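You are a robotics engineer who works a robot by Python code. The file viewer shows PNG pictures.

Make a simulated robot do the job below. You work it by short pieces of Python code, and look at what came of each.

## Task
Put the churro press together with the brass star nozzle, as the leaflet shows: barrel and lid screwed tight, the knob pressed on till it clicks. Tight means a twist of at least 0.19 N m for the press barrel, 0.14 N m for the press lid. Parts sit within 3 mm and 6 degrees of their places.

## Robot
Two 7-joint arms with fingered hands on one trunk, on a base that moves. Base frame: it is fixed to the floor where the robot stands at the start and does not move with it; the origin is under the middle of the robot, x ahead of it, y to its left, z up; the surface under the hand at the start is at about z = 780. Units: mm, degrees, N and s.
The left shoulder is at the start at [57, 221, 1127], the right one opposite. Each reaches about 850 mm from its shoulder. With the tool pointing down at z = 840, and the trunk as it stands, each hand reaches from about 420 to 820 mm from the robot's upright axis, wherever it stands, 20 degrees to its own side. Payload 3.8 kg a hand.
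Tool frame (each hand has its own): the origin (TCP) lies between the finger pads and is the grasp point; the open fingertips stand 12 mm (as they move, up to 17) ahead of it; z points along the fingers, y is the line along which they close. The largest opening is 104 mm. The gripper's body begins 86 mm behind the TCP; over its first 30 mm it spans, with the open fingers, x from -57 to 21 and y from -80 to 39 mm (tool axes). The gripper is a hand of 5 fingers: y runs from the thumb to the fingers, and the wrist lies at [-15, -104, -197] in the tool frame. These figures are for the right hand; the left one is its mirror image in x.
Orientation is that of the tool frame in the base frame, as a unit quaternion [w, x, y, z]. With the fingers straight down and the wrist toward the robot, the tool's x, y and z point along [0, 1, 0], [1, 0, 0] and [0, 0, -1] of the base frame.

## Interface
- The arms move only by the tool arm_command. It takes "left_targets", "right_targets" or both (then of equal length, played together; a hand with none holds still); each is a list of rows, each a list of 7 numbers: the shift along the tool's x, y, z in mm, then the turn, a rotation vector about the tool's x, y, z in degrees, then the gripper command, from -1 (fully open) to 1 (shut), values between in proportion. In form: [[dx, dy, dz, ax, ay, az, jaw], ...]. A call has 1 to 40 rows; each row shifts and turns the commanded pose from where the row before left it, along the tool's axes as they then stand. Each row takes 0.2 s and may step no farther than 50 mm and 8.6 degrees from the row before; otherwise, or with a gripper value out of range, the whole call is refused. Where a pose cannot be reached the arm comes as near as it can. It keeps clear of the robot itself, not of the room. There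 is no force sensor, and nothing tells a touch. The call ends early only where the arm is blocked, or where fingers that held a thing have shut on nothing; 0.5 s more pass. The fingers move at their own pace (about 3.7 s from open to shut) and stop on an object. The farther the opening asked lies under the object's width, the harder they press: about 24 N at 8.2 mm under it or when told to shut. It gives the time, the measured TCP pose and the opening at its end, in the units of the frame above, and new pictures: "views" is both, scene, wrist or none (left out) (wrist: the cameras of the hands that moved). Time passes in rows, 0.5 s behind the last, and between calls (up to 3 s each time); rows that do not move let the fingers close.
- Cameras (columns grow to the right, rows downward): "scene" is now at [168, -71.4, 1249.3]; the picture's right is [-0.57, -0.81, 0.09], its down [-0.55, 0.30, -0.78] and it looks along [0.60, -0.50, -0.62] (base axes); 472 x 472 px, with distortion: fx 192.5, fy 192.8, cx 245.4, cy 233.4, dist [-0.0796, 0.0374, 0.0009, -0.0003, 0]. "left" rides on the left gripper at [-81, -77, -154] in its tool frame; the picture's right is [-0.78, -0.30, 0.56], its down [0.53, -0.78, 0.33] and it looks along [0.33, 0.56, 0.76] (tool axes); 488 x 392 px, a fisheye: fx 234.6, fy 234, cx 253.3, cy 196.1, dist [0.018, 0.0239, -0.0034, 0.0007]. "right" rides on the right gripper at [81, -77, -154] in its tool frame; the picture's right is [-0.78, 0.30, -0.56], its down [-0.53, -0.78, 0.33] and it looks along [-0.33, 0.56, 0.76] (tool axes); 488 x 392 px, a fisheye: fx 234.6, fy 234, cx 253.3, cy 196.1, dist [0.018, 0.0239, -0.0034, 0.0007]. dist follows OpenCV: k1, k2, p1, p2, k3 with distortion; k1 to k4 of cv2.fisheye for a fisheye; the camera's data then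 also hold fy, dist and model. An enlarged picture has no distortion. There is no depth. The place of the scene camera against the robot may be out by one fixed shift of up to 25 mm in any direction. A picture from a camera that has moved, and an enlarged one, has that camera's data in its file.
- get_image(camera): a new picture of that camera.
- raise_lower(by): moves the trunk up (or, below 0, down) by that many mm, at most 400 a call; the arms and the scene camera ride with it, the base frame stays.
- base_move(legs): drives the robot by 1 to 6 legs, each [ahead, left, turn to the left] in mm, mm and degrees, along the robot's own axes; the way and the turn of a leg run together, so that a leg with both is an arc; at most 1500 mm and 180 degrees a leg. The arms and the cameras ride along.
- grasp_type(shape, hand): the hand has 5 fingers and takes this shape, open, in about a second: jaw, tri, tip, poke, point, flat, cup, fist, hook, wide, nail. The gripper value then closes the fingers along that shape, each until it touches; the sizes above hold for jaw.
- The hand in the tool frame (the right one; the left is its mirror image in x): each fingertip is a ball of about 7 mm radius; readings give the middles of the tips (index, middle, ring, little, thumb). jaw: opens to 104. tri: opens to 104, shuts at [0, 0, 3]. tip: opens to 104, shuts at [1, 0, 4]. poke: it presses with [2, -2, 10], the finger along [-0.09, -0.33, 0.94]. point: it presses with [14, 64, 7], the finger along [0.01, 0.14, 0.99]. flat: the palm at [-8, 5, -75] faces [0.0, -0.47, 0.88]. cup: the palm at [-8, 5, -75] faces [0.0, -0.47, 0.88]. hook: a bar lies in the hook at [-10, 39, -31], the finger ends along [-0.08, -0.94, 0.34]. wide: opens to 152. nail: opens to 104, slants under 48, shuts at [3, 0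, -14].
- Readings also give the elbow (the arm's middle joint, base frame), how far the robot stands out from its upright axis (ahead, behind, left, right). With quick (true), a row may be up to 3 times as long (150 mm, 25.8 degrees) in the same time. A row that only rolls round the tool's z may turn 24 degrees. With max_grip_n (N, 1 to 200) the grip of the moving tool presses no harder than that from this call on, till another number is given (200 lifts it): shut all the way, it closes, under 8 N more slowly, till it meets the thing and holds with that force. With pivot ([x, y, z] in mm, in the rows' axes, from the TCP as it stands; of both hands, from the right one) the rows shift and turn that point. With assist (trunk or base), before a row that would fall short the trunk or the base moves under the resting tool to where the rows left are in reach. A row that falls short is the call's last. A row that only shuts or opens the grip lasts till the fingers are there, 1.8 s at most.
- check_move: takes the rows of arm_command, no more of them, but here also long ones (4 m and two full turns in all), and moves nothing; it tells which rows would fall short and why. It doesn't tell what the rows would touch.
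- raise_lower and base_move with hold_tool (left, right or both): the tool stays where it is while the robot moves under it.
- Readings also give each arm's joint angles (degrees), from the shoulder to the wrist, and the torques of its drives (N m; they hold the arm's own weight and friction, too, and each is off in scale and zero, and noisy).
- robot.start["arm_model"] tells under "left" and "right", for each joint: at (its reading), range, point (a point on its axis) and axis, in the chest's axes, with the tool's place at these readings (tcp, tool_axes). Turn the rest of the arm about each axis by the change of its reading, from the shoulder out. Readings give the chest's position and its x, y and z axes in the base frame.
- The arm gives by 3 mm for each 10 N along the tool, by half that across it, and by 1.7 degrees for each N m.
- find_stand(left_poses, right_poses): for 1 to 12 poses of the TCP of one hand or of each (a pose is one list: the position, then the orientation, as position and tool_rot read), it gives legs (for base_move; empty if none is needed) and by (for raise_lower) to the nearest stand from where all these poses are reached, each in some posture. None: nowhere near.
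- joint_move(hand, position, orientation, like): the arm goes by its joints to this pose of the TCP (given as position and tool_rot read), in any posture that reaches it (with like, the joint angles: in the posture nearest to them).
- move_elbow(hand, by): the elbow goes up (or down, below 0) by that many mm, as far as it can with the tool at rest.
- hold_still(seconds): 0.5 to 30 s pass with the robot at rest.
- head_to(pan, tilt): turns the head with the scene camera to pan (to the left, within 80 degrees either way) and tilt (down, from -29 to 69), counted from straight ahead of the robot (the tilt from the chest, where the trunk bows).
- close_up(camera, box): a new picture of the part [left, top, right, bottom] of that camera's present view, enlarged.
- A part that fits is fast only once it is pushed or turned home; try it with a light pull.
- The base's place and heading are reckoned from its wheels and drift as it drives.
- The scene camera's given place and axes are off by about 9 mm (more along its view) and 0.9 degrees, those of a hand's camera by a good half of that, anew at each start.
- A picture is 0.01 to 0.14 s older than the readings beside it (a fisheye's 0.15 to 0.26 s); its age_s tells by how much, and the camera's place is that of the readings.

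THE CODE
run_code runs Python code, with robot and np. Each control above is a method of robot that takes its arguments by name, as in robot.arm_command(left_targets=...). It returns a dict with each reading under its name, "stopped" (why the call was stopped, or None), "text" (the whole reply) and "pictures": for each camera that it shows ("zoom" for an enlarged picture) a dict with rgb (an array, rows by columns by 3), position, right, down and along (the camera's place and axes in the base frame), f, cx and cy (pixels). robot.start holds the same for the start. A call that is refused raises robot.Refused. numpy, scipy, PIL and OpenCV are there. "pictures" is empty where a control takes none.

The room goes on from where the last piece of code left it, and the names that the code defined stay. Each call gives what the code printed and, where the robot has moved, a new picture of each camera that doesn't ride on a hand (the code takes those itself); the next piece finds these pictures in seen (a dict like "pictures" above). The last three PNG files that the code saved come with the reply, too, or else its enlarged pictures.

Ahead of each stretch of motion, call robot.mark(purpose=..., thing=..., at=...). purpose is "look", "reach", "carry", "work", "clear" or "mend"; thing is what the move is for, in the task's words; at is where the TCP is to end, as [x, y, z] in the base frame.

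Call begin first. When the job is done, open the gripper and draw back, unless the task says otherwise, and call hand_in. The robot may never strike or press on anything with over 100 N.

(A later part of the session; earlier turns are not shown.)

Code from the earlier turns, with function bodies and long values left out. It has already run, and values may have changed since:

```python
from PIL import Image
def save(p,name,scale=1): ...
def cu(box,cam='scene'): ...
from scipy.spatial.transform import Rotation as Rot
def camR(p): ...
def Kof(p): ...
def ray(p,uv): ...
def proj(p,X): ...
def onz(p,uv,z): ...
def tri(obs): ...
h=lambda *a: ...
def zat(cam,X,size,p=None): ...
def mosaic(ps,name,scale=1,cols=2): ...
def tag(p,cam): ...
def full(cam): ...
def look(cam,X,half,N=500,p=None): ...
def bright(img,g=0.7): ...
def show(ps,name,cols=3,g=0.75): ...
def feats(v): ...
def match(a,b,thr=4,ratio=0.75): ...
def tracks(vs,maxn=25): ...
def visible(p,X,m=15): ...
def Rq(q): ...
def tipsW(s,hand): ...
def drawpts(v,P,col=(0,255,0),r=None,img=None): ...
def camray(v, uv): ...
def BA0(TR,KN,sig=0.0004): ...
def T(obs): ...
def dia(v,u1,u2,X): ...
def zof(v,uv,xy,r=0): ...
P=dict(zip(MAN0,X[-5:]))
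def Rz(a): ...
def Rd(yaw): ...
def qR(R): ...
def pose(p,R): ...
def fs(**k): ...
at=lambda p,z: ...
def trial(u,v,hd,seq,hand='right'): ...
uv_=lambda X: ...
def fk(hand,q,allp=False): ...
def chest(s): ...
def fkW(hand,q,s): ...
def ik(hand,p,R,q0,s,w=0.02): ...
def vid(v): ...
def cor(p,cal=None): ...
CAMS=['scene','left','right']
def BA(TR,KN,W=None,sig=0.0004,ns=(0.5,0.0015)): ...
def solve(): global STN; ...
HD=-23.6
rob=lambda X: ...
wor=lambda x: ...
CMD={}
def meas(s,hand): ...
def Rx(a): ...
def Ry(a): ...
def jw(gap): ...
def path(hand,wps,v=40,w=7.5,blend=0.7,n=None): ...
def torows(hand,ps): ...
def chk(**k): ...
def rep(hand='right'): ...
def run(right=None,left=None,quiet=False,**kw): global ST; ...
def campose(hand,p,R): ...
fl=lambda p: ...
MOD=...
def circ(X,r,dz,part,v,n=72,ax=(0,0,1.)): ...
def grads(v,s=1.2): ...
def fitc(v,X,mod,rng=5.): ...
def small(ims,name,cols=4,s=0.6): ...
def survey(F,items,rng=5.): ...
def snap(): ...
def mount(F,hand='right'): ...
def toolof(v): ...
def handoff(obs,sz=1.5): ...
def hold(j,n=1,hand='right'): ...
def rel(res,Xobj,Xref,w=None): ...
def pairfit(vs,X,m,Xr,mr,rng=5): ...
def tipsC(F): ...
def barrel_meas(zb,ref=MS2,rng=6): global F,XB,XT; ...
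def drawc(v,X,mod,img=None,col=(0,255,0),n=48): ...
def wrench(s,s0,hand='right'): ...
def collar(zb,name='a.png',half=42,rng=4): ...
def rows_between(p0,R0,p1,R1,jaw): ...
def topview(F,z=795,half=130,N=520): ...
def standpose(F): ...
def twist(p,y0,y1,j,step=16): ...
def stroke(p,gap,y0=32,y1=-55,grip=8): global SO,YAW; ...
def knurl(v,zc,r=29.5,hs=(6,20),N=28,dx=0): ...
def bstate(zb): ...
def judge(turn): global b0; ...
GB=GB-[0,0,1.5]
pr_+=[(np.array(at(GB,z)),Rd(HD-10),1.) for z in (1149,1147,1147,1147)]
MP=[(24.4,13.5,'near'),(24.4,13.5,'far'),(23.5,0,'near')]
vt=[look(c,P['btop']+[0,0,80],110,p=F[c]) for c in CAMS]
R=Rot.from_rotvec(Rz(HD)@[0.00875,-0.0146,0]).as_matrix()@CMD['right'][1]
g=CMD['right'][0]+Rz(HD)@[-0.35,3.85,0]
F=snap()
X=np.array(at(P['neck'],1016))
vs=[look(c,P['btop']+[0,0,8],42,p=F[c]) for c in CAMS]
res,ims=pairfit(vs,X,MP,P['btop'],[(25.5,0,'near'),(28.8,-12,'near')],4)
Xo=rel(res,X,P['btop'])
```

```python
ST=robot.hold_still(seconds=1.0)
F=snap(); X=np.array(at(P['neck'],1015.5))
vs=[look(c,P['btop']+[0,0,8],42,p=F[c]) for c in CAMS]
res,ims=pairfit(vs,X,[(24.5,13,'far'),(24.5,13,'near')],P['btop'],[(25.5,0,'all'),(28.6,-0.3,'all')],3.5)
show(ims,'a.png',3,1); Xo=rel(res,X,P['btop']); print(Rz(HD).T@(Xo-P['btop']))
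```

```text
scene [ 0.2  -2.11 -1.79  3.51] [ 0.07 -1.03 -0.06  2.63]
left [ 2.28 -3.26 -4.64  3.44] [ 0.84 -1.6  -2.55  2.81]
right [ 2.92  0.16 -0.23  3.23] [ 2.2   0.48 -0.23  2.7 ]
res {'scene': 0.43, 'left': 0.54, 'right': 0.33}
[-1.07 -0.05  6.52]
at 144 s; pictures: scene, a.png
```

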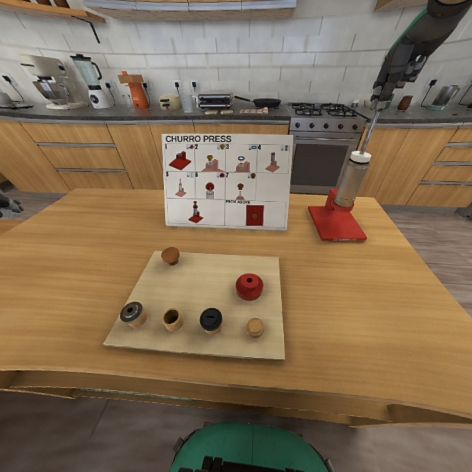

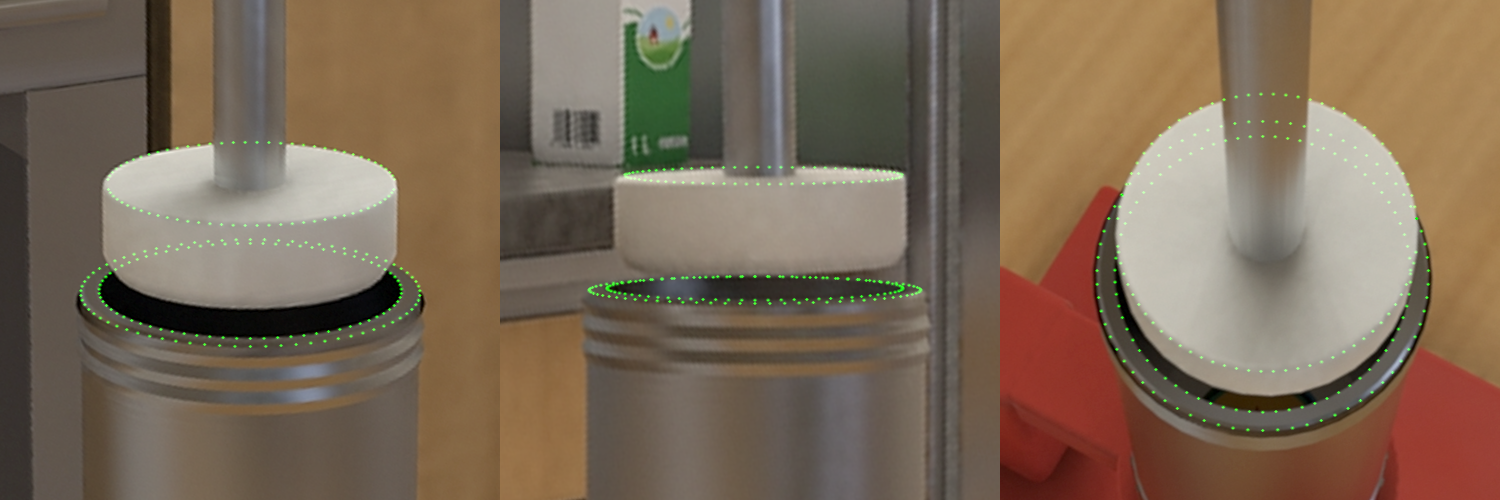

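```python
SF=ST; g=CMD['right'][0]+Rz(HD)@[0.7,-0.1,0]
run(right=[(g+[0,0,-z],R,1.) for z in (1.5,4,7,11,17,25,35)])
print(wrench(ST,SF)[0])
F=snap(); vs=[look(c,P['btop']+[0,0,10],60,p=F[c]) for c in CAMS]; small([bright(v['rgb']) for v in vs],'a.png',3,0.7)
```

```text
right t 145.8 stop None pos [ 645.4 -809.9 1108.4] err [-1.99 -0.7   1.4 ] [ 0.05  0.15 -0.19] gap 4.2
  tips [[9.3, 5.5, 3.5], [-9.2, 9.2, 4.5], [-25.0, -4.4, -64.8], [-37.0, -6.3, -69.8], [0.6, -9.8, 2.6]]
  q [115.7, 23.6, -89.3, 40.1, 77.8, -72.4, 27.5] tau [19.45, -1.21, 6.0, -0.2, -0.32, 0.77, -0.1] chest [83.6, -291.5, 1137.5]
[ 2.45 -0.47  2.48]
at 146 s; pictures: scene, a.png
```

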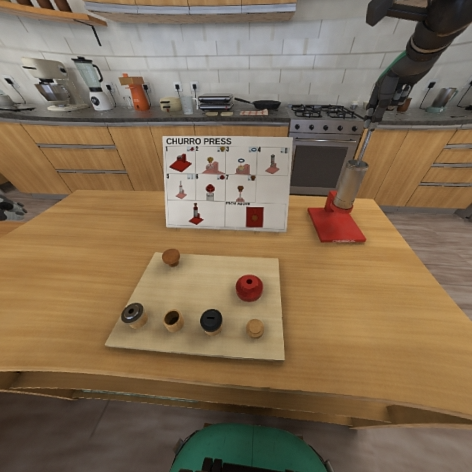

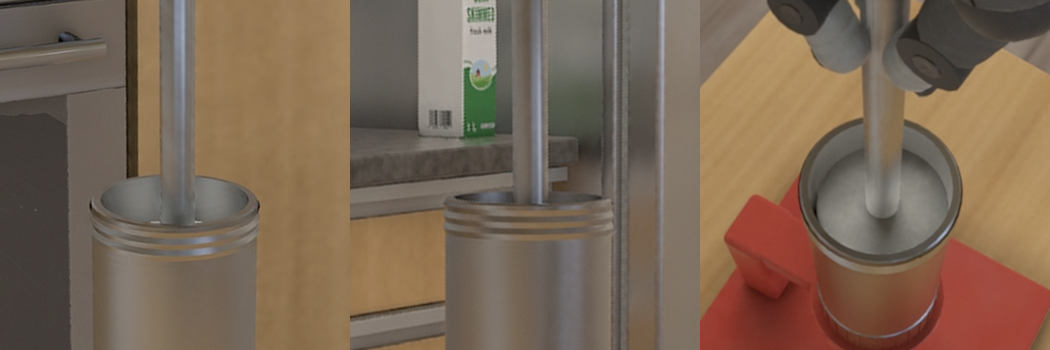

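```python
g2=g+Rz(HD)@[0.7,0.3,0]
run(right=[(np.array(at(g2,z)),R,1.) for z in (1098,1084,1068,1054,1044,1038,1034,1031)])
print(wrench(ST,SF)[0])
F=snap(); vs=[look(c,P['btop']+[0,0,30],55,p=F[c]) for c in CAMS]; show(vs,'a.png',3)
```

```text
right t 147.8 stop None pos [ 648.5 -809.5 1033.5] err [ 0.35 -0.29  2.5 ] [ 0.11  0.05 -0.04] gap 2.4
  tips [[9.3, 5.5, 3.5], [-10.4, 9.2, 4.1], [-25.0, -4.4, -64.8], [-37.0, -6.3, -69.8], [0.6, -9.8, 2.6]]
  q [111.0, 29.1, -93.5, 50.4, 76.6, -66.0, 34.5] tau [17.41, -0.01, 6.21, -0.2, -0.51, 0.56, -0.05] chest [84.1, -293.1, 1133.6]
[ 0.53 -1.08  0.97]
at 148 s; pictures: scene, a.png
```

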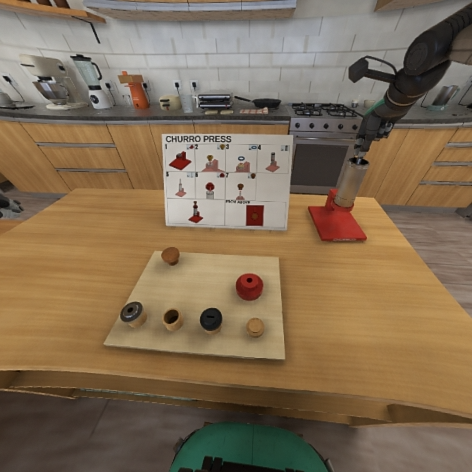

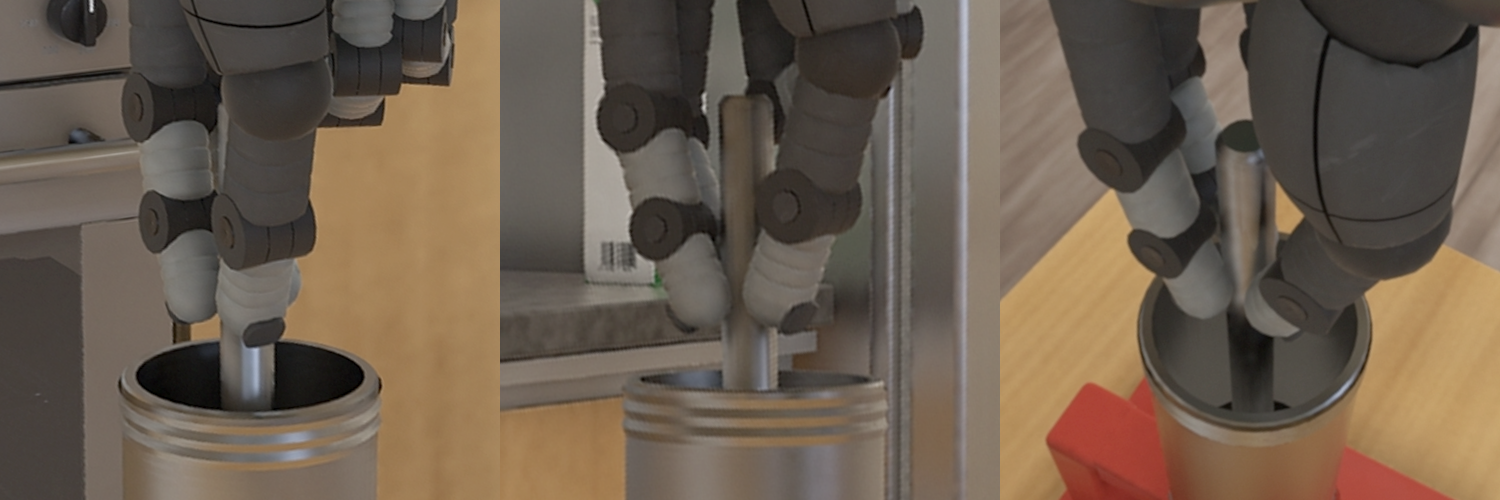

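```python
robot.mark(purpose='clear',thing='plunger',at=fl(at(g2,1105)))
run(right=hold(jw(36)),quiet=True)
robot.mark(purpose='reach',thing='press lid',at=fl(at(P['lid'],823)))
Eb=np.array([2.,2.5,0])
pr_=path('right',[(at(g2,1118),Rd(HD-10),jw(50)),(wor((650,-160,1105)),Rd(HD-3),jw(56)),(at(P['lid']-Eb,915),Rd(HD+28),None),(at(P['lid']-Eb,852),None,None)],v=42)
pr_+=[pr_[-1]]
print(len(pr_),chk(right=pr_)); run(right=pr_)
F=snap()
NEW,ims=survey(F,[('lid',['left','right'])],7)
dl=handoff([(P[n_],v,uv) for n_,v,uv in NEW[1:2]],0.8); print('dl',Rz(HD).T@dl)
tp=tipsC(F)
vs=[look(c,P['lid']+[0,0,5],55,p=F[c]) for c in CAMS]
out=[bright(drawpts(v,tp+(dl if v['cam']!='right' else 0),r=7),0.8) for v in vs]
VR=[look(c,P['btop']+[0,0,30],45,p=F[c]) for c in CAMS[:2]]
small(out+[bright(v['rgb']) for v in VR],'a.png',3,0.8)
E=(toolof(F['right'])[0]+meas(ST,'right')[0])/2+dl-CMD['right'][0]; print('E',E,toolof(F['right'])[0]+dl-CMD['right'][0])
```

```text
18 every row is in reach
right t 153.3 stop None pos [ 496.8 -434.6  854.1] err [-1.96  2.74  2.1 ] [-0.25  0.23 -0.1 ] gap 54.7
  tips [[8.3, 34.9, 3.3], [-8.0, 34.7, 3.9], [-24.5, -6.9, -56.3], [-38.0, -8.1, -62.2], [0.6, -35.9, 3.1]]
  q [100.8, 30.4, -104.6, 117.1, 48.8, -61.6, 72.4] tau [13.89, -0.38, 8.78, 0.51, -0.81, 0.13, -0.04] chest [83.9, -293.1, 1133.9]
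0 lid left [ 0.11 -0.6  -0.51  3.72]
1 lid right [ 2.72 -0.41  0.29  4.01]
dl [ 0.4   2.71 -0.01]
E [0.77 4.48 0.84] [ 2.05  3.9  -0.41]
at 153 s; pictures: scene, a.png
```

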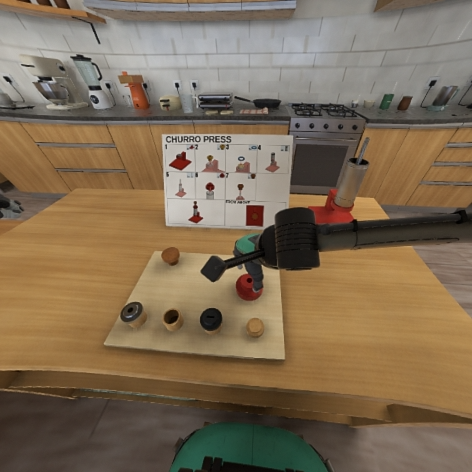

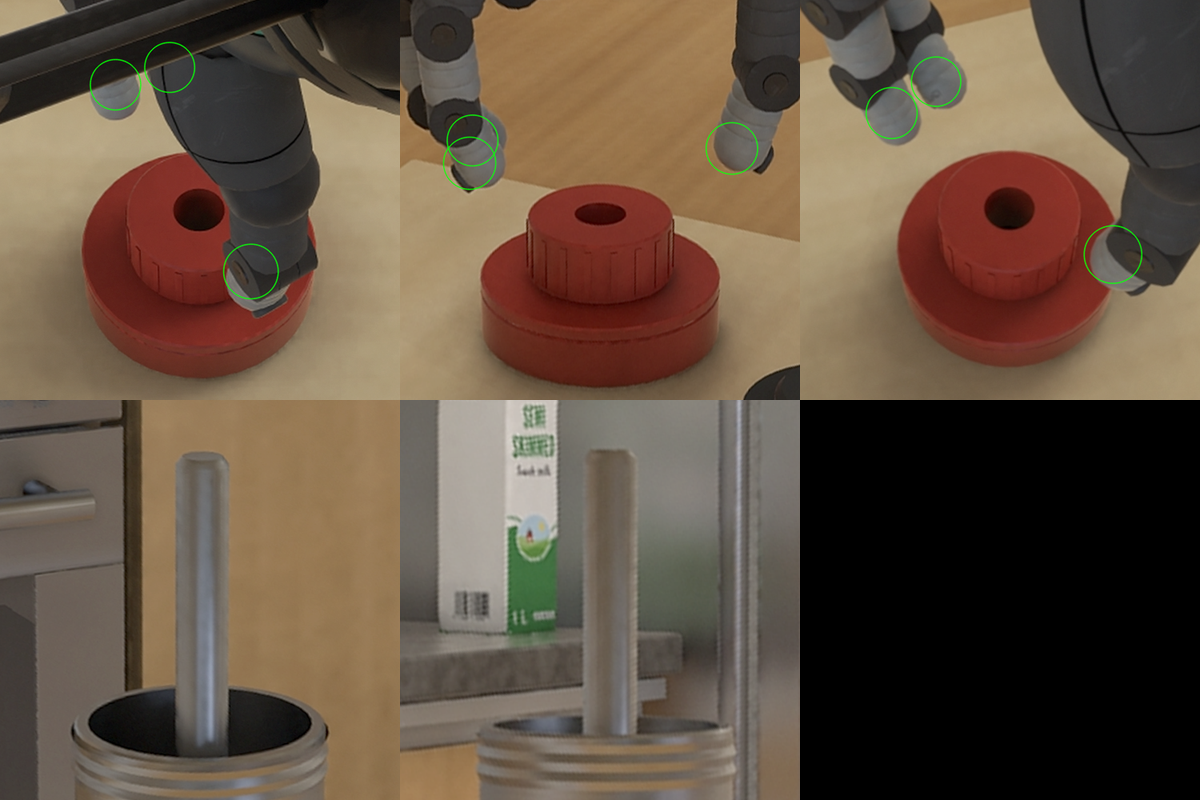

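```python
R=CMD['right'][1]; g=np.array(at(P['lid'],823))-np.array([1.0,4.2,0])
run(right=path('right',[(g+[0,0,14],None,jw(54)),(g,None,jw(50))],v=10),quiet=True)
F=snap(); v=look('right',P['lid']-dl,25,p=F['right']); uv,im0,inf=fitc(v,P['lid']-dl,MOD['lid']); pt,Rt=toolof(v); it=Rt.T@(onz(cor(v),uv,P['lid'][2])-pt); print(inf,'in tool',it)
assert np.hypot(*it[:2])<2.5
run(right=hold(1.,2),max_grip_n=12)
robot.mark(purpose='carry',thing='press lid',at=fl(at(P['neck'],1038)))
run(right=[(g+[0,0,z],R,1.) for z in (4,12,28,52)])
F=snap(); vs=[look(c,P['lid']+[0,0,40],55,p=F[c]) for c in CAMS]
small([bright(v['rgb']) for v in vs],'a.png',3,0.7)
```

```text
[-0.06  0.21  0.15  3.73] in tool [ 1.43 -1.43 -4.77]
right t 156.7 stop None pos [ 499.5 -438.3  823.4] err [-0.26  0.74  0.4 ] [-0.17  0.16 -0.27] gap 30.6
  tips [[8.5, 21.8, 4.0], [-9.1, 21.4, 4.4], [-24.7, -5.5, -63.5], [-36.6, -6.0, -67.6], [0.7, -25.9, 1.8]]
  q [97.4, 30.0, -106.2, 115.2, 44.4, -59.8, 73.2] tau [13.87, -0.21, 8.83, 0.98, -0.76, 0.23, -0.09] chest [84.2, -293.2, 1133.9]
right t 158.0 stop None pos [ 501.9 -439.3  874.9] err [ 2.14 -0.26 -0.1 ] [-0.17  0.16 -0.27] gap 29.9
  tips [[8.5, 21.8, 4.0], [-8.5, 21.1, 3.6], [-25.5, -4.2, -65.6], [-36.9, -4.6, -70.0], [0.7, -25.9, 1.8]]
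  q [103.3, 31.1, -102.9, 117.5, 52.7, -62.4, 70.4] tau [13.73, -0.28, 8.95, -0.03, -0.77, 0.31, -0.13] chest [85.7, -291.4, 1132.7]
at 158 s; pictures: scene, a.png
```

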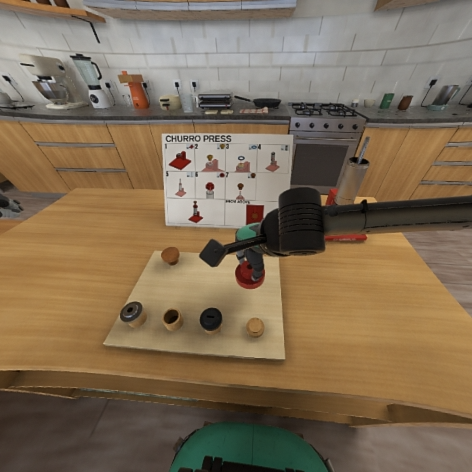

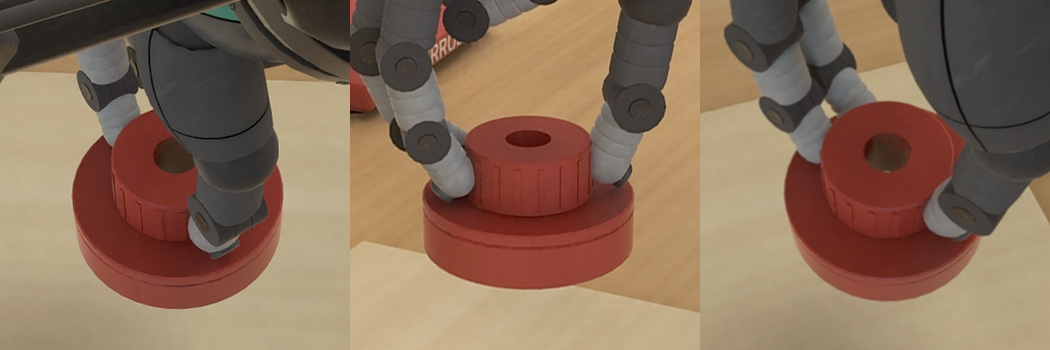

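```python
GL=np.array([647.6,-812.2,0])
pr_=path('right',[(wor((480,10,960)),Rd(HD+24),None),(wor((640,-160,1120)),Rd(HD+8),None),(at(GL,1123),Rd(HD+5),None)],v=40)
pr_+=[(np.array(at(GL,z)),Rd(HD+5),1.) for z in (1117,1113,1112,1112,1112,1112,1112,1112)]
print(len(pr_),chk(right=pr_)); run(right=pr_); SF=ST
ML=[(33.6,-35,'near'),(33.6,-18,'near'),(20.1,0,'all')]
F=snap(); X=np.array(at(P['neck'],1116.5))
vs=[look(c,P['btop']+[0,0,55],70,p=F[c],N=600) for c in CAMS]
res,ims=pairfit(vs,X,ML,P['btop'],[(25.5,0,'all'),(28.6,-0.3,'all')],5)
Image.fromarray(np.hstack(ims)).save('a.png'); Xo=rel(res,X,P['btop']); print(Rz(HD).T@(Xo-P['btop']))
v2=[look(c,P['btop']+[0,0,78],42,p=F[c]) for c in CAMS[:2]]+[look('right',X,42,p=F['right'])]; show(v2,'b.png')
```

```text
23 every row is in reach
right t 162.8 stop None pos [ 647.7 -812.4 1113.9] err [ 0.1 -0.2  1.9] [-0.28 -0.2   0.05] gap 30.0
  tips [[8.5, 21.8, 4.0], [-8.5, 21.1, 3.6], [-25.5, -4.2, -65.6], [-36.9, -4.6, -70.0], [0.7, -25.9, 1.8]]
  q [115.5, 22.0, -86.0, 32.4, 85.9, -71.0, 5.7] tau [19.81, -0.91, 4.94, 0.51, -0.11, 0.79, -0.09] chest [82.7, -292.1, 1135.2]
scene [ 0.2  -2.53  1.41  1.95] [-0.18 -1.16 -0.24  3.88]
left [ 2.81 -2.5   3.86  2.62] [ 1.3  -1.58 -3.58  2.4 ]
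right [ 3.13 -0.91 -0.37  2.56] [3.35 1.34 1.31 1.73]
res {'scene': 0.45, 'left': 1.29, 'right': 0.94}
[  0.52  -1.18 107.15]
at 163 s; pictures: scene, a.png, b.png
```

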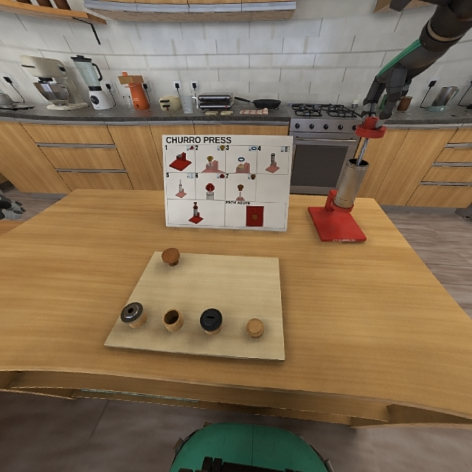

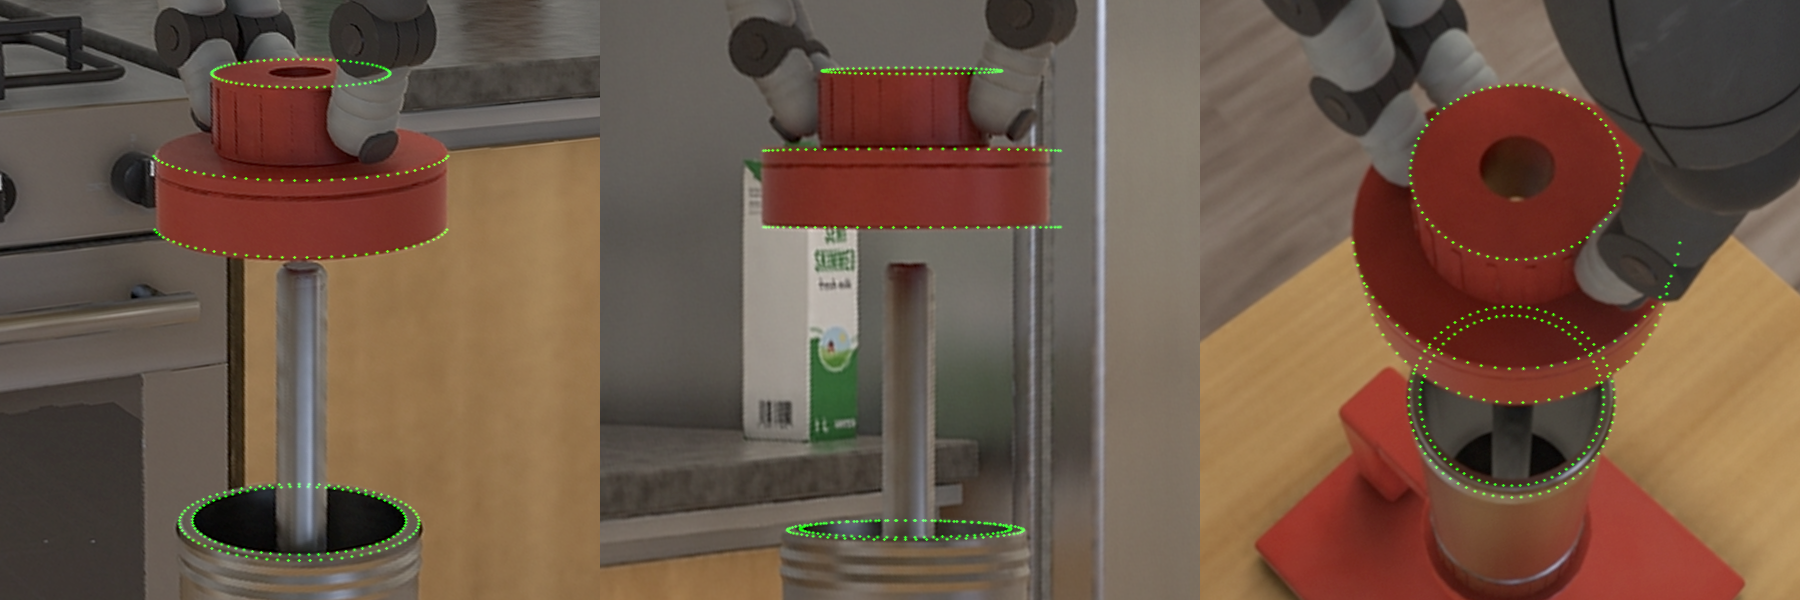

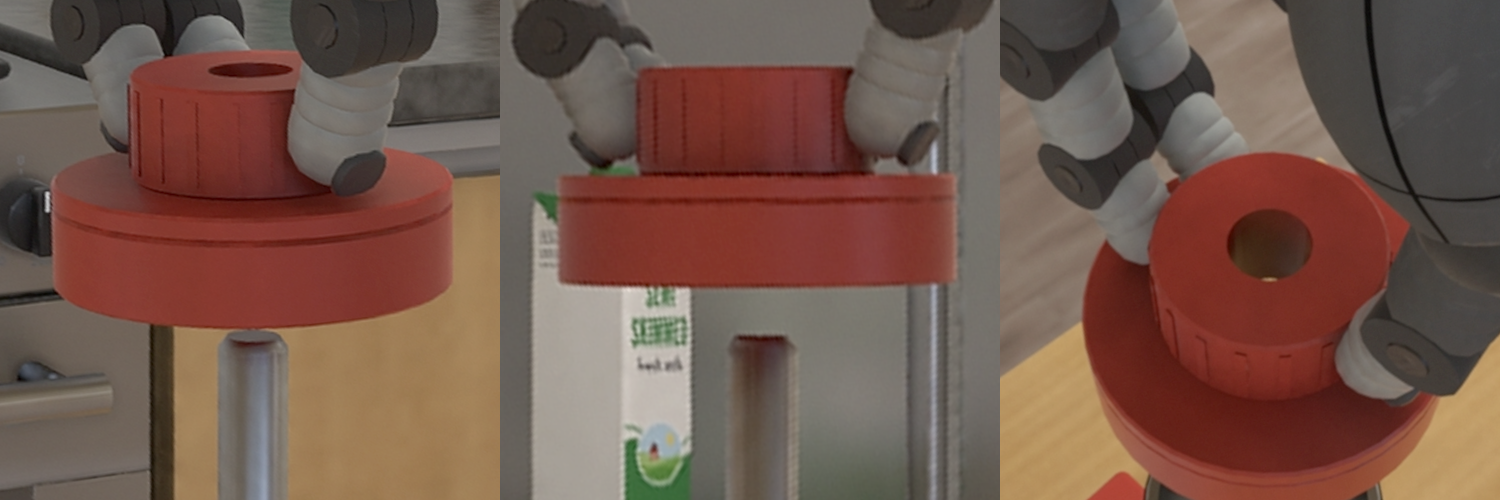

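```python
oL=np.array([0.5,-1.4,0]); C=CMD['right'][0]+CMD['right'][1]@oL
def lp(z,y,d=(0,0),j=1.): R=Rd(HD+y); return (np.array(at(C+Rz(HD)@[d[0],d[1],0]-R@oL,z)),R,j)
rows=[lp(z,5,(-0.9,0.45)) for z in (1108,1101,1095,1091,1087,1082)]+[lp(1075,8,(-0.5,0.4)),lp(1067,14,(0,0.3)),lp(1058,20,(0,0.2)),lp(1051,25,(0,0.2))]+[lp(1046,26,(0,0.2))]*5
print(chk(right=rows)); run(right=rows); SF=ST
def lidview(z=12,half=46):
    F=snap(); v2=[look(c,P['btop']+[0,0,z],half,p=F[c]) for c in CAMS]; show(v2,'a.png',3,0.7); return F,v2
F,v2=lidview()
```

```text
every row is in reach
right t 165.9 stop None pos [ 647.9 -811.8 1045. ] err [-0.03 -0.26 -1.  ] [ 0.08 -0.08 -0.13] gap 29.9
  tips [[8.5, 21.8, 4.0], [-9.5, 20.6, 4.2], [-25.5, -4.2, -65.6], [-36.9, -4.6, -70.0], [0.7, -25.9, 1.8]]
  q [107.0, 23.1, -77.8, 28.7, 93.4, -68.8, -21.7] tau [20.48, -0.7, 4.9, 1.54, 0.26, 0.74, -0.06] chest [82.8, -292.0, 1135.2]
at 166 s; pictures: scene, a.png
```

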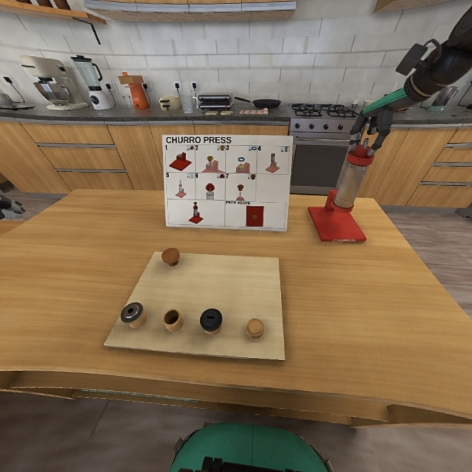

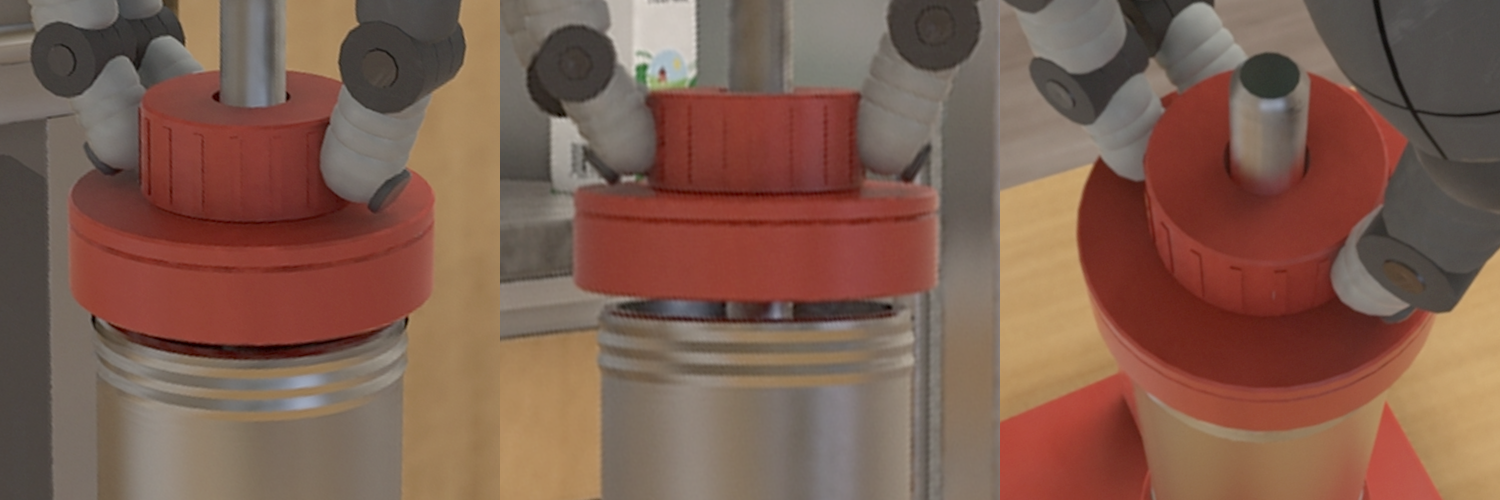

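```python
ML2=[(33.6,0,'near'),(33.6,17.6,'near'),(33.6,13.9,'near')]
def lstate(zb,rng=4):
    F,v2=lidview(z=5); v=v2[0]
    _,a,n1=fitc(v,at(P['neck'],zb),ML2,rng); vr=look('scene',P['neck'],42,p=F['scene']); _,b,n2=fitc(vr,P['neck'],[(33.9,-12,'near'),(33.9,-28,'near')],3)
    el=np.sqrt(1-cor(v)['along'][2]**2); z=zb-(n1[1]-n2[1])/el
    im=topview(F).astype(float); m=im[...,0]/(im[...,1]+1)>1.9; rws=np.arange(250,400); a2,b2=np.polyfit(rws-260,[np.min(np.nonzero(m[r_])[0]) for r_ in rws],1)
    out=dict(z=z,side=n1[0]-n2[0],barrelph=knurl(vr,877)[0],ang=np.degrees(np.arctan(a2)),left=(260-b2)/2); print({k:round(float(x),2) for k,x in out.items()},n1); out['v']=v2; return out
l0=lstate(1015)
run(right=[lp(z,26,(0,0.4)) for z in (1044,1041.5,1039,1037,1035.5)])
print(wrench(ST,SF)[:2]); l0=lstate(1008,5)
```

```text
{'z': 1015.82, 'side': 0.69, 'barrelph': 5.94, 'ang': 5.06, 'left': 81.05} [ 0.38 -1.16  0.47  2.53]
right t 167.2 stop None pos [ 646.9 -811.  1037.3] err [-1.11  0.35  1.8 ] [ 0.08 -0.08 -0.13] gap 29.6
  tips [[8.5, 21.8, 4.0], [-9.5, 20.6, 4.2], [-25.5, -4.2, -65.6], [-36.9, -4.6, -70.0], [0.7, -25.9, 1.8]]
  q [105.8, 24.0, -77.7, 30.4, 93.1, -67.8, -21.2] tau [19.48, -0.23, 5.07, 1.08, 0.04, 0.99, -0.14] chest [82.4, -291.8, 1135.3]
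(array([ 1.71, -1.08, -1.11]), array([ 0.15, -0.03,  0.12]))
{'z': 1006.54, 'side': 0.58, 'barrelph': 6.18, 'ang': 5.13, 'left': 81.13} [0.41 1.28 0.49 2.44]
at 167 s; pictures: scene, a.png
```

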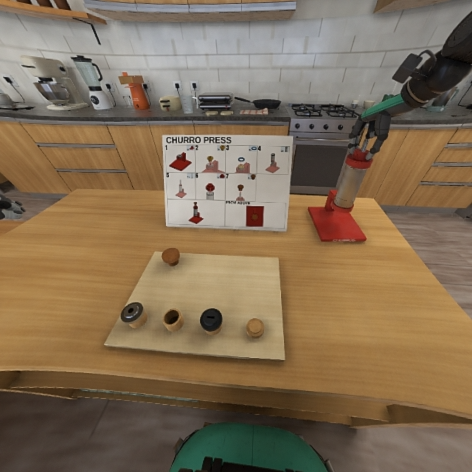

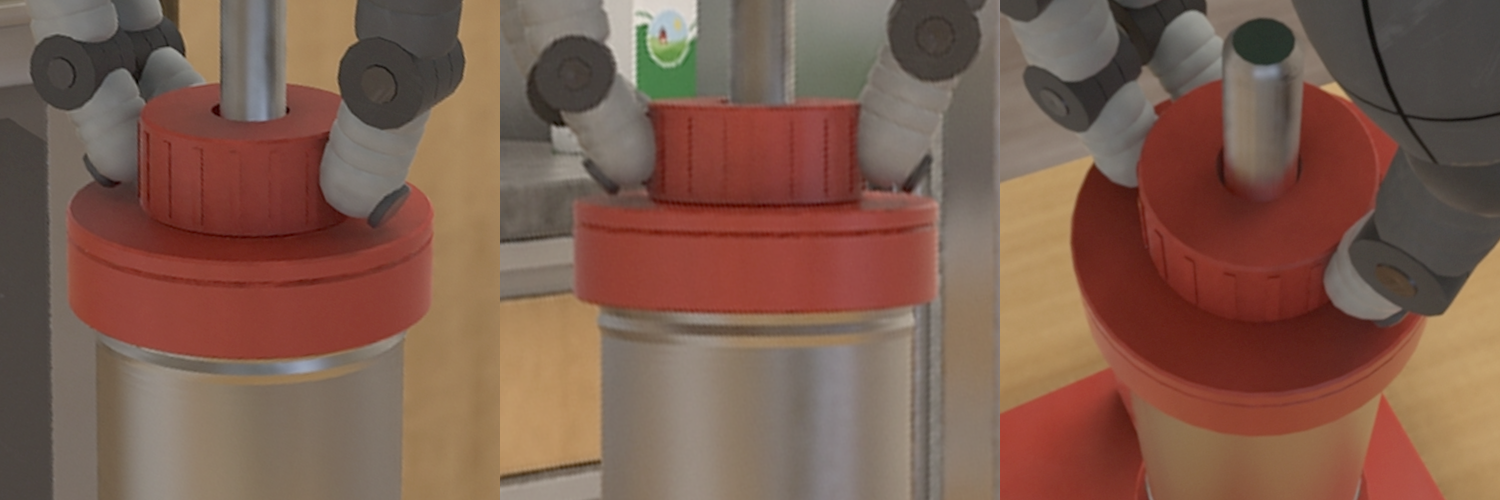

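```python
robot.mark(purpose='work',thing='press lid',at=fl(at(GB,1028)))
p0=CMD['right'][0].copy(); p1=np.array([645.8,-812.8,1033.0]); sp=np.array([.4,.8]+[1]*8+[.7,.4]); ss=np.cumsum(sp)/sp.sum()
rows=[(np.array(at(p0+(p1-p0)*s_,1033.6-0.6*s_)),Rd(HD+26-78*s_),1.) for s_ in ss]
print(chk(right=rows)); run(right=rows); YAW=-52
l1=lstate(1005.5,3)
```

```text
every row is in reach
right t 169.9 stop None pos [ 643.9 -811.9 1035.5] err [-1.9  0.9  2.5] [ 0.24 -0.08 -0.04] gap 30.6
  tips [[8.5, 21.8, 4.0], [-8.7, 21.1, 4.1], [-25.5, -4.2, -65.6], [-36.9, -4.6, -70.0], [0.7, -25.9, 1.8]]
  q [111.6, 9.5, -99.8, 25.7, 68.3, -83.1, 67.7] tau [18.1, -0.05, 2.7, -0.97, -0.67, -0.12, -0.08] chest [84.5, -290.5, 1132.8]
{'z': 1005.68, 'side': 0.22, 'barrelph': 6.37, 'ang': 4.99, 'left': 81.06} [ 0.08 -0.41  0.67  2.41]
at 170 s; pictures: scene, a.png
```

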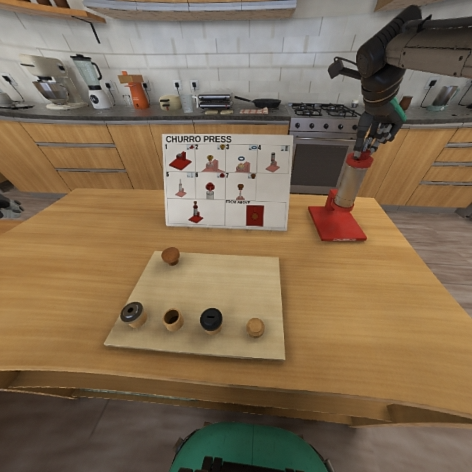

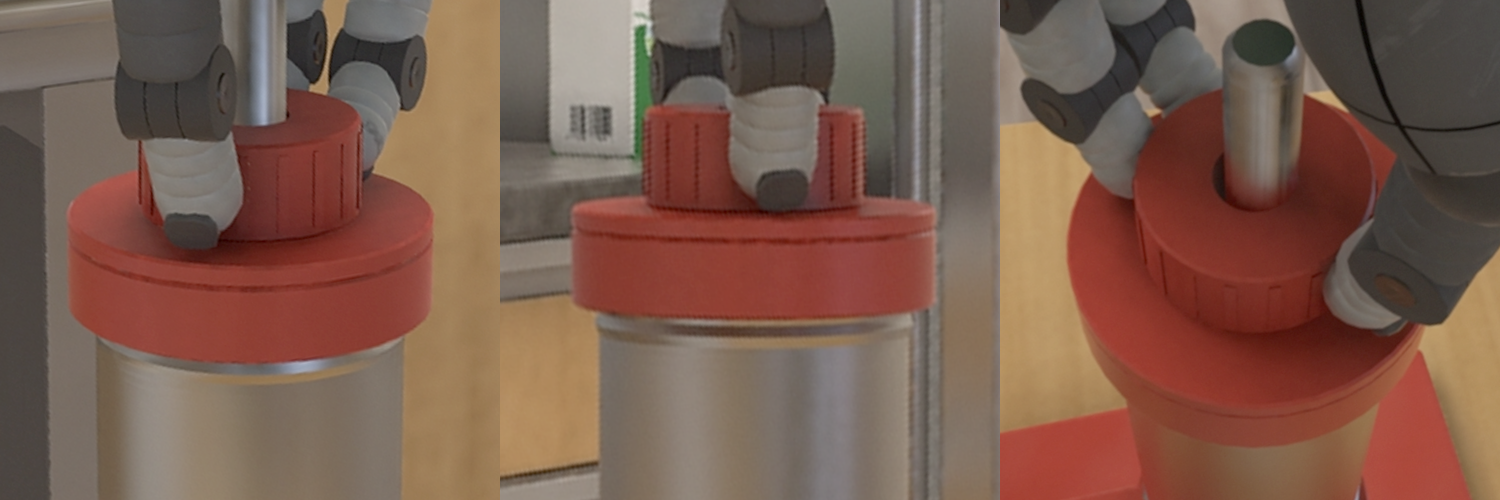

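```python
l0=l1
for i in range(9):
    GLd=np.array([645.4,-811.9,l0['z']+30.6])
    stroke(GLd,53,y0=28,y1=-52,grip=10)
    l1=lstate(l0['z']-0.7,2.5); dz=l0['z']-l1['z']; print('dz',dz)
    stop=dz<0.45 or ST['right_joint torques'][6]>0.17 or abs(l1['ang']-5.05)>0.7 or ST['stopped'] or l1['z']<998.3; l0=l1
    if stop: break
```

```text
right t 176.0 stop None pos [ 644.2 -811.9 1037.6] err [-1.2   0.    1.32] [ 0.01 -0.11 -0.26] gap 32.4
  tips [[8.6, 23.0, 4.2], [-9.1, 21.7, 4.0], [-24.7, -5.0, -65.9], [-37.3, -5.2, -71.0], [0.7, -25.9, 1.8]]
  q [111.9, 9.7, -100.7, 26.5, 68.8, -83.3, 68.6] tau [21.69, 0.05, 3.23, -1.83, -1.47, 0.79, -0.02] chest [83.8, -291.6, 1132.6]
{'z': 1004.78, 'side': 0.18, 'barrelph': 6.03, 'ang': 5.17, 'left': 81.1} [ 0.03 -0.07  0.27  2.31]
dz 0.8982301231283145
right t 182.2 stop None pos [ 644.5 -810.6 1035.7] err [-0.9   1.3   0.32] [ 0.11  0.01 -0.39] gap 33.8
  tips [[8.3, 24.0, 3.7], [-8.7, 21.6, 3.6], [-25.0, -4.6, -65.8], [-37.3, -5.2, -71.0], [-0.9, -25.2, 3.2]]
  q [111.9, 9.2, -101.7, 25.7, 69.8, -82.9, 68.4] tau [22.11, 1.4, 2.44, -2.86, -2.07, 0.63, 0.04] chest [83.9, -291.1, 1133.0]
{'z': 1003.93, 'side': 0.27, 'barrelph': 6.26, 'ang': 4.96, 'left': 80.87} [ 0.08 -0.21  0.54  2.32]
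dz 0.8484022451592637
right t 188.6 stop None pos [ 645.1 -812.5 1034.9] err [-0.3  -0.6   0.37] [ 0.1   0.13 -0.26] gap 32.4
  tips [[9.0, 23.5, 4.4], [-9.0, 21.2, 4.0], [-24.7, -3.6, -65.7], [-37.3, -5.1, -71.0], [0.1, -24.9, 3.4]]
  q [112.1, 9.3, -102.2, 25.8, 70.5, -82.9, 68.2] tau [21.46, 0.8, 3.26, -1.68, -1.37, 0.66, -0.04] chest [84.1, -291.3, 1132.3]
{'z': 1003.23, 'side': 0.22, 'barrelph': 6.07, 'ang': 5.01, 'left': 81.11} [ 0.03 -0.06  0.81  2.32]
dz 0.6998946929592194
right t 194.6 stop None pos [ 645.6 -810.9 1032.9] err [ 0.2   1.   -0.93] [ 0.14 -0.21  0.08] gap 32.4
  tips [[8.6, 21.6, 4.1], [-9.5, 21.8, 3.6], [-24.7, -3.6, -65.7], [-37.3, -6.1, -71.7], [-0.9, -26.0, 3.6]]
  q [112.3, 10.5, -102.3, 28.0, 70.4, -82.6, 69.1] tau [22.93, 1.8, 2.93, -3.02, -2.12, 0.32, 0.0] chest [85.2, -291.9, 1132.7]
{'z': 1001.94, 'side': 0.28, 'barrelph': 6.02, 'ang': 5.06, 'left': 81.06} [-0.01  0.14  0.37  2.35]
dz 1.2897456933317244
right t 200.8 stop None pos [ 645.1 -810.4 1032.4] err [-0.3   1.5  -0.14] [ 0.01 -0.11 -0.38] gap 31.1
  tips [[9.4, 22.5, 3.8], [-7.7, 21.6, 4.0], [-24.3, -4.9, -64.7], [-37.2, -6.4, -69.7], [0.6, -25.1, 3.3]]
  q [112.0, 9.6, -103.0, 26.6, 70.9, -82.5, 69.0] tau [22.0, 1.67, 2.81, -2.19, -1.72, 0.59, 0.01] chest [84.6, -291.7, 1134.3]
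{'z': 1001.22, 'side': 0.3, 'barrelph': 6.35, 'ang': 5.08, 'left': 80.99} [ 0.13 -0.31  0.56  2.28]
dz 0.7249081814509282
right t 206.8 stop None pos [ 645.8 -811.4 1031.6] err [ 0.4   0.5  -0.22] [ 0.13 -0.1  -0.15] gap 32.8
  tips [[9.1, 21.7, 4.4], [-8.6, 20.8, 3.9], [-24.0, -4.0, -66.5], [-37.0, -5.3, -70.6], [0.4, -25.4, 2.7]]
  q [112.5, 9.8, -104.8, 26.9, 72.7, -82.0, 69.1] tau [22.11, 0.15, 3.5, -2.32, -1.43, 0.7, -0.03] chest [84.8, -292.3, 1134.3]
{'z': 1000.58, 'side': 0.22, 'barrelph': 6.04, 'ang': 5.09, 'left': 81.07} [ 0.06 -0.12  0.77  2.31]
dz 0.6406589128363294
right t 212.9 stop None pos [ 645.6 -811.1 1031.5] err [0.2  0.8  0.32] [ 0.36 -0.07 -0.26] gap 31.7
  tips [[9.1, 21.7, 4.4], [-9.0, 22.0, 3.7], [-24.0, -4.0, -66.5], [-36.8, -6.6, -71.0], [-0.7, -24.2, 2.9]]
  q [112.2, 9.7, -103.3, 26.5, 71.5, -82.5, 68.8] tau [23.29, 0.95, 3.21, -2.69, -1.97, 0.68, 0.02] chest [85.9, -291.8, 1132.8]
{'z': 999.64, 'side': 0.18, 'barrelph': 6.31, 'ang': 5.2, 'left': 81.02} [0.08 0.11 0.48 2.27]
dz 0.9377489956548288
right t 219.1 stop None pos [ 645.2 -811.7 1029.7] err [-0.2   0.2  -0.54] [ 0.03 -0.23 -0.04] gap 32.0
  tips [[8.4, 23.3, 4.0], [-9.7, 22.1, 2.7], [-25.2, -5.1, -64.7], [-37.0, -4.9, -71.1], [-0.7, -24.2, 2.9]]
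  q [112.9, 10.7, -105.9, 28.8, 73.5, -81.8, 70.1] tau [22.28, 1.16, 2.95, -3.3, -1.89, 0.35, 0.04] chest [84.2, -291.9, 1132.5]
{'z': 998.64, 'side': 0.32, 'barrelph': 6.21, 'ang': 5.06, 'left': 81.07} [ 0.11 -0.05  0.6   2.28]
dz 1.002280500714619
right t 225.3 stop None pos [ 639.1 -819.3 1030.2] err [-6.3  -7.4   0.96] [-0.45 -0.06 -0.39] gap 29.4
  tips [[8.4, 19.9, 3.4], [-8.8, 17.4, 2.7], [-25.7, -4.2, -66.4], [-37.0, -4.9, -71.1], [-6.8, -19.2, 2.3]]
  q [113.0, 11.3, -106.0, 29.4, 73.0, -81.9, 70.1] tau [21.93, -5.94, 6.53, 0.2, 0.25, 2.9, 0.6] chest [83.6, -291.8, 1134.0]
{'z': 998.78, 'side': -0.71, 'barrelph': 3.71, 'ang': 5.49, 'left': 80.73} [-1.71 -2.86  1.28  2.47]
dz -0.14001128080030867
at 225 s; pictures: scene, a.png
```

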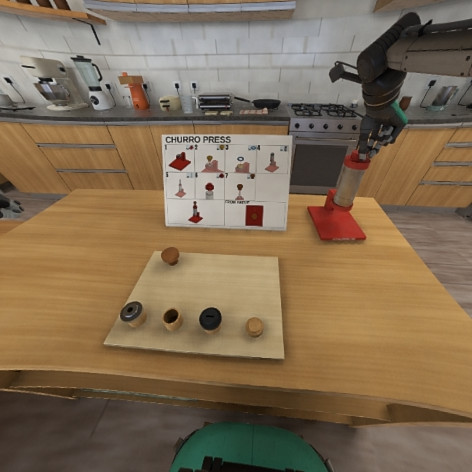

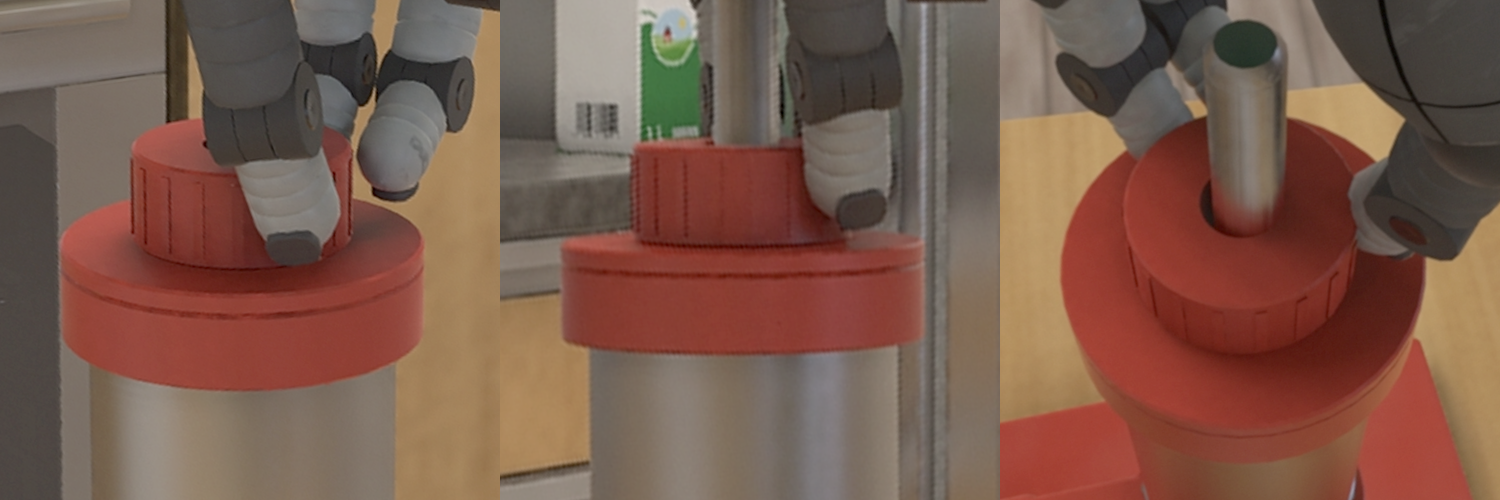

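```python
ST_T=ST
run(right=hold(jw(56),3)); print(wrench(ST_T,ST))
l1=lstate(998.3,2.5)
```

```text
right t 227.3 stop None pos [ 645.  -811.9 1030.9] err [-0.4   0.    1.66] [ 0.14 -0.21 -0.15] gap 55.8
  tips [[8.5, 35.2, 3.5], [-8.8, 35.3, 3.9], [-24.1, -7.2, -56.6], [-36.2, -7.4, -62.3], [0.1, -35.9, 3.4]]
  q [112.8, 10.3, -105.8, 28.1, 73.4, -81.8, 69.8] tau [20.07, 0.02, 3.45, -1.65, -0.82, 0.25, -0.1] chest [85.6, -292.2, 1133.4]
(array([11.  ,  8.58,  2.26]), array([ 0.18,  0.24, -0.3 ]), array([2.38, 0.84, 0.66, 0.21, 0.48, 0.21]))
{'z': 998.7, 'side': 0.05, 'barrelph': 6.01, 'ang': 5.09, 'left': 81.12} [-0.11 -0.47  0.46  2.38]
at 227 s; pictures: scene, a.png
```

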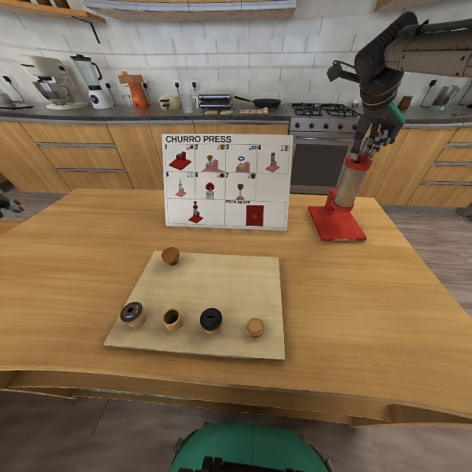

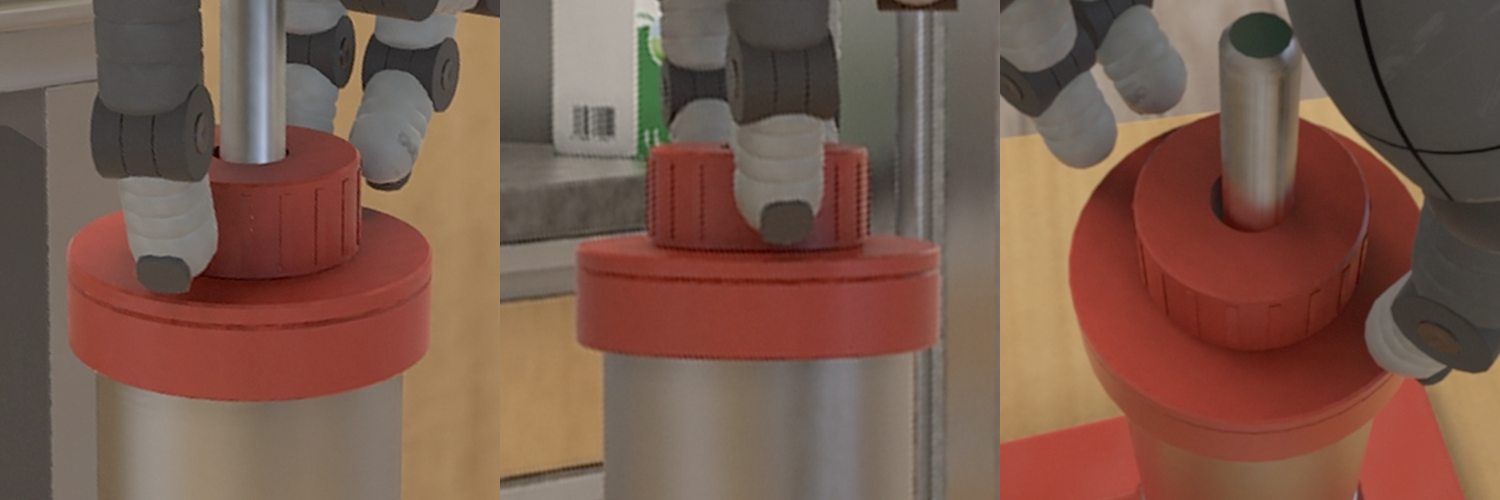

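```python
GLd=np.array([645.4,-811.9,1029.0]); GLd[2]=CMD['right'][0][2]
run(right=twist(GLd,-52,-8,jw(54),20)+[(GLd,Rd(HD-8),1.)]*2,max_grip_n=18); SG=ST
F=snap(); va=look('left',P['btop']+[0,0,8],40,p=F['left']); vsa=look('scene',P['btop']+[0,0,8],40,p=F['scene'])
run(right=twist(GLd,-8,-22,1.,5)); YAW=-22; ST_T=ST
F=snap(); vb=look('left',P['btop']+[0,0,8],40,p=F['left']); vsb=look('scene',P['btop']+[0,0,8],40,p=F['scene'])
l1=lstate(998.3,2.5); small([bright(v['rgb']) for v in (vsa,vsb,va,vb)],'a.png',4,0.8)
```

```text
right t 231.2 stop None pos [ 644.6 -812.3 1030.2] err [-0.8  -0.4   0.96] [-0.11  0.2  -0.25] gap 30.7
  tips [[8.9, 23.2, 3.6], [-8.6, 21.7, 4.0], [-24.8, -5.4, -65.4], [-36.6, -6.6, -69.6], [0.2, -24.7, 2.7]]
  q [113.4, 29.0, -99.3, 50.0, 82.1, -63.9, 32.1] tau [18.2, -1.45, 6.61, 0.27, 0.12, 0.39, -0.05] chest [85.7, -292.6, 1133.4]
right t 232.4 stop None pos [ 644.5 -810.8 1029.2] err [-0.9   1.1  -0.04] [-0.13 -0.3   0.63] gap 30.3
  tips [[11.0, 22.2, 4.3], [-9.8, 23.2, 3.8], [-24.8, -5.4, -65.4], [-36.6, -6.6, -69.6], [-4.2, -24.4, 1.8]]
  q [114.4, 26.4, -101.7, 50.0, 76.6, -68.5, 48.2] tau [18.0, -0.65, 5.31, -1.35, -0.33, -0.4, 0.02] chest [86.0, -292.1, 1133.4]
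{'z': 998.6, 'side': 0.39, 'barrelph': 6.39, 'ang': 4.99, 'left': 80.95} [ 0.27 -0.52  0.76  2.31]
at 232 s; pictures: scene, a.png
```

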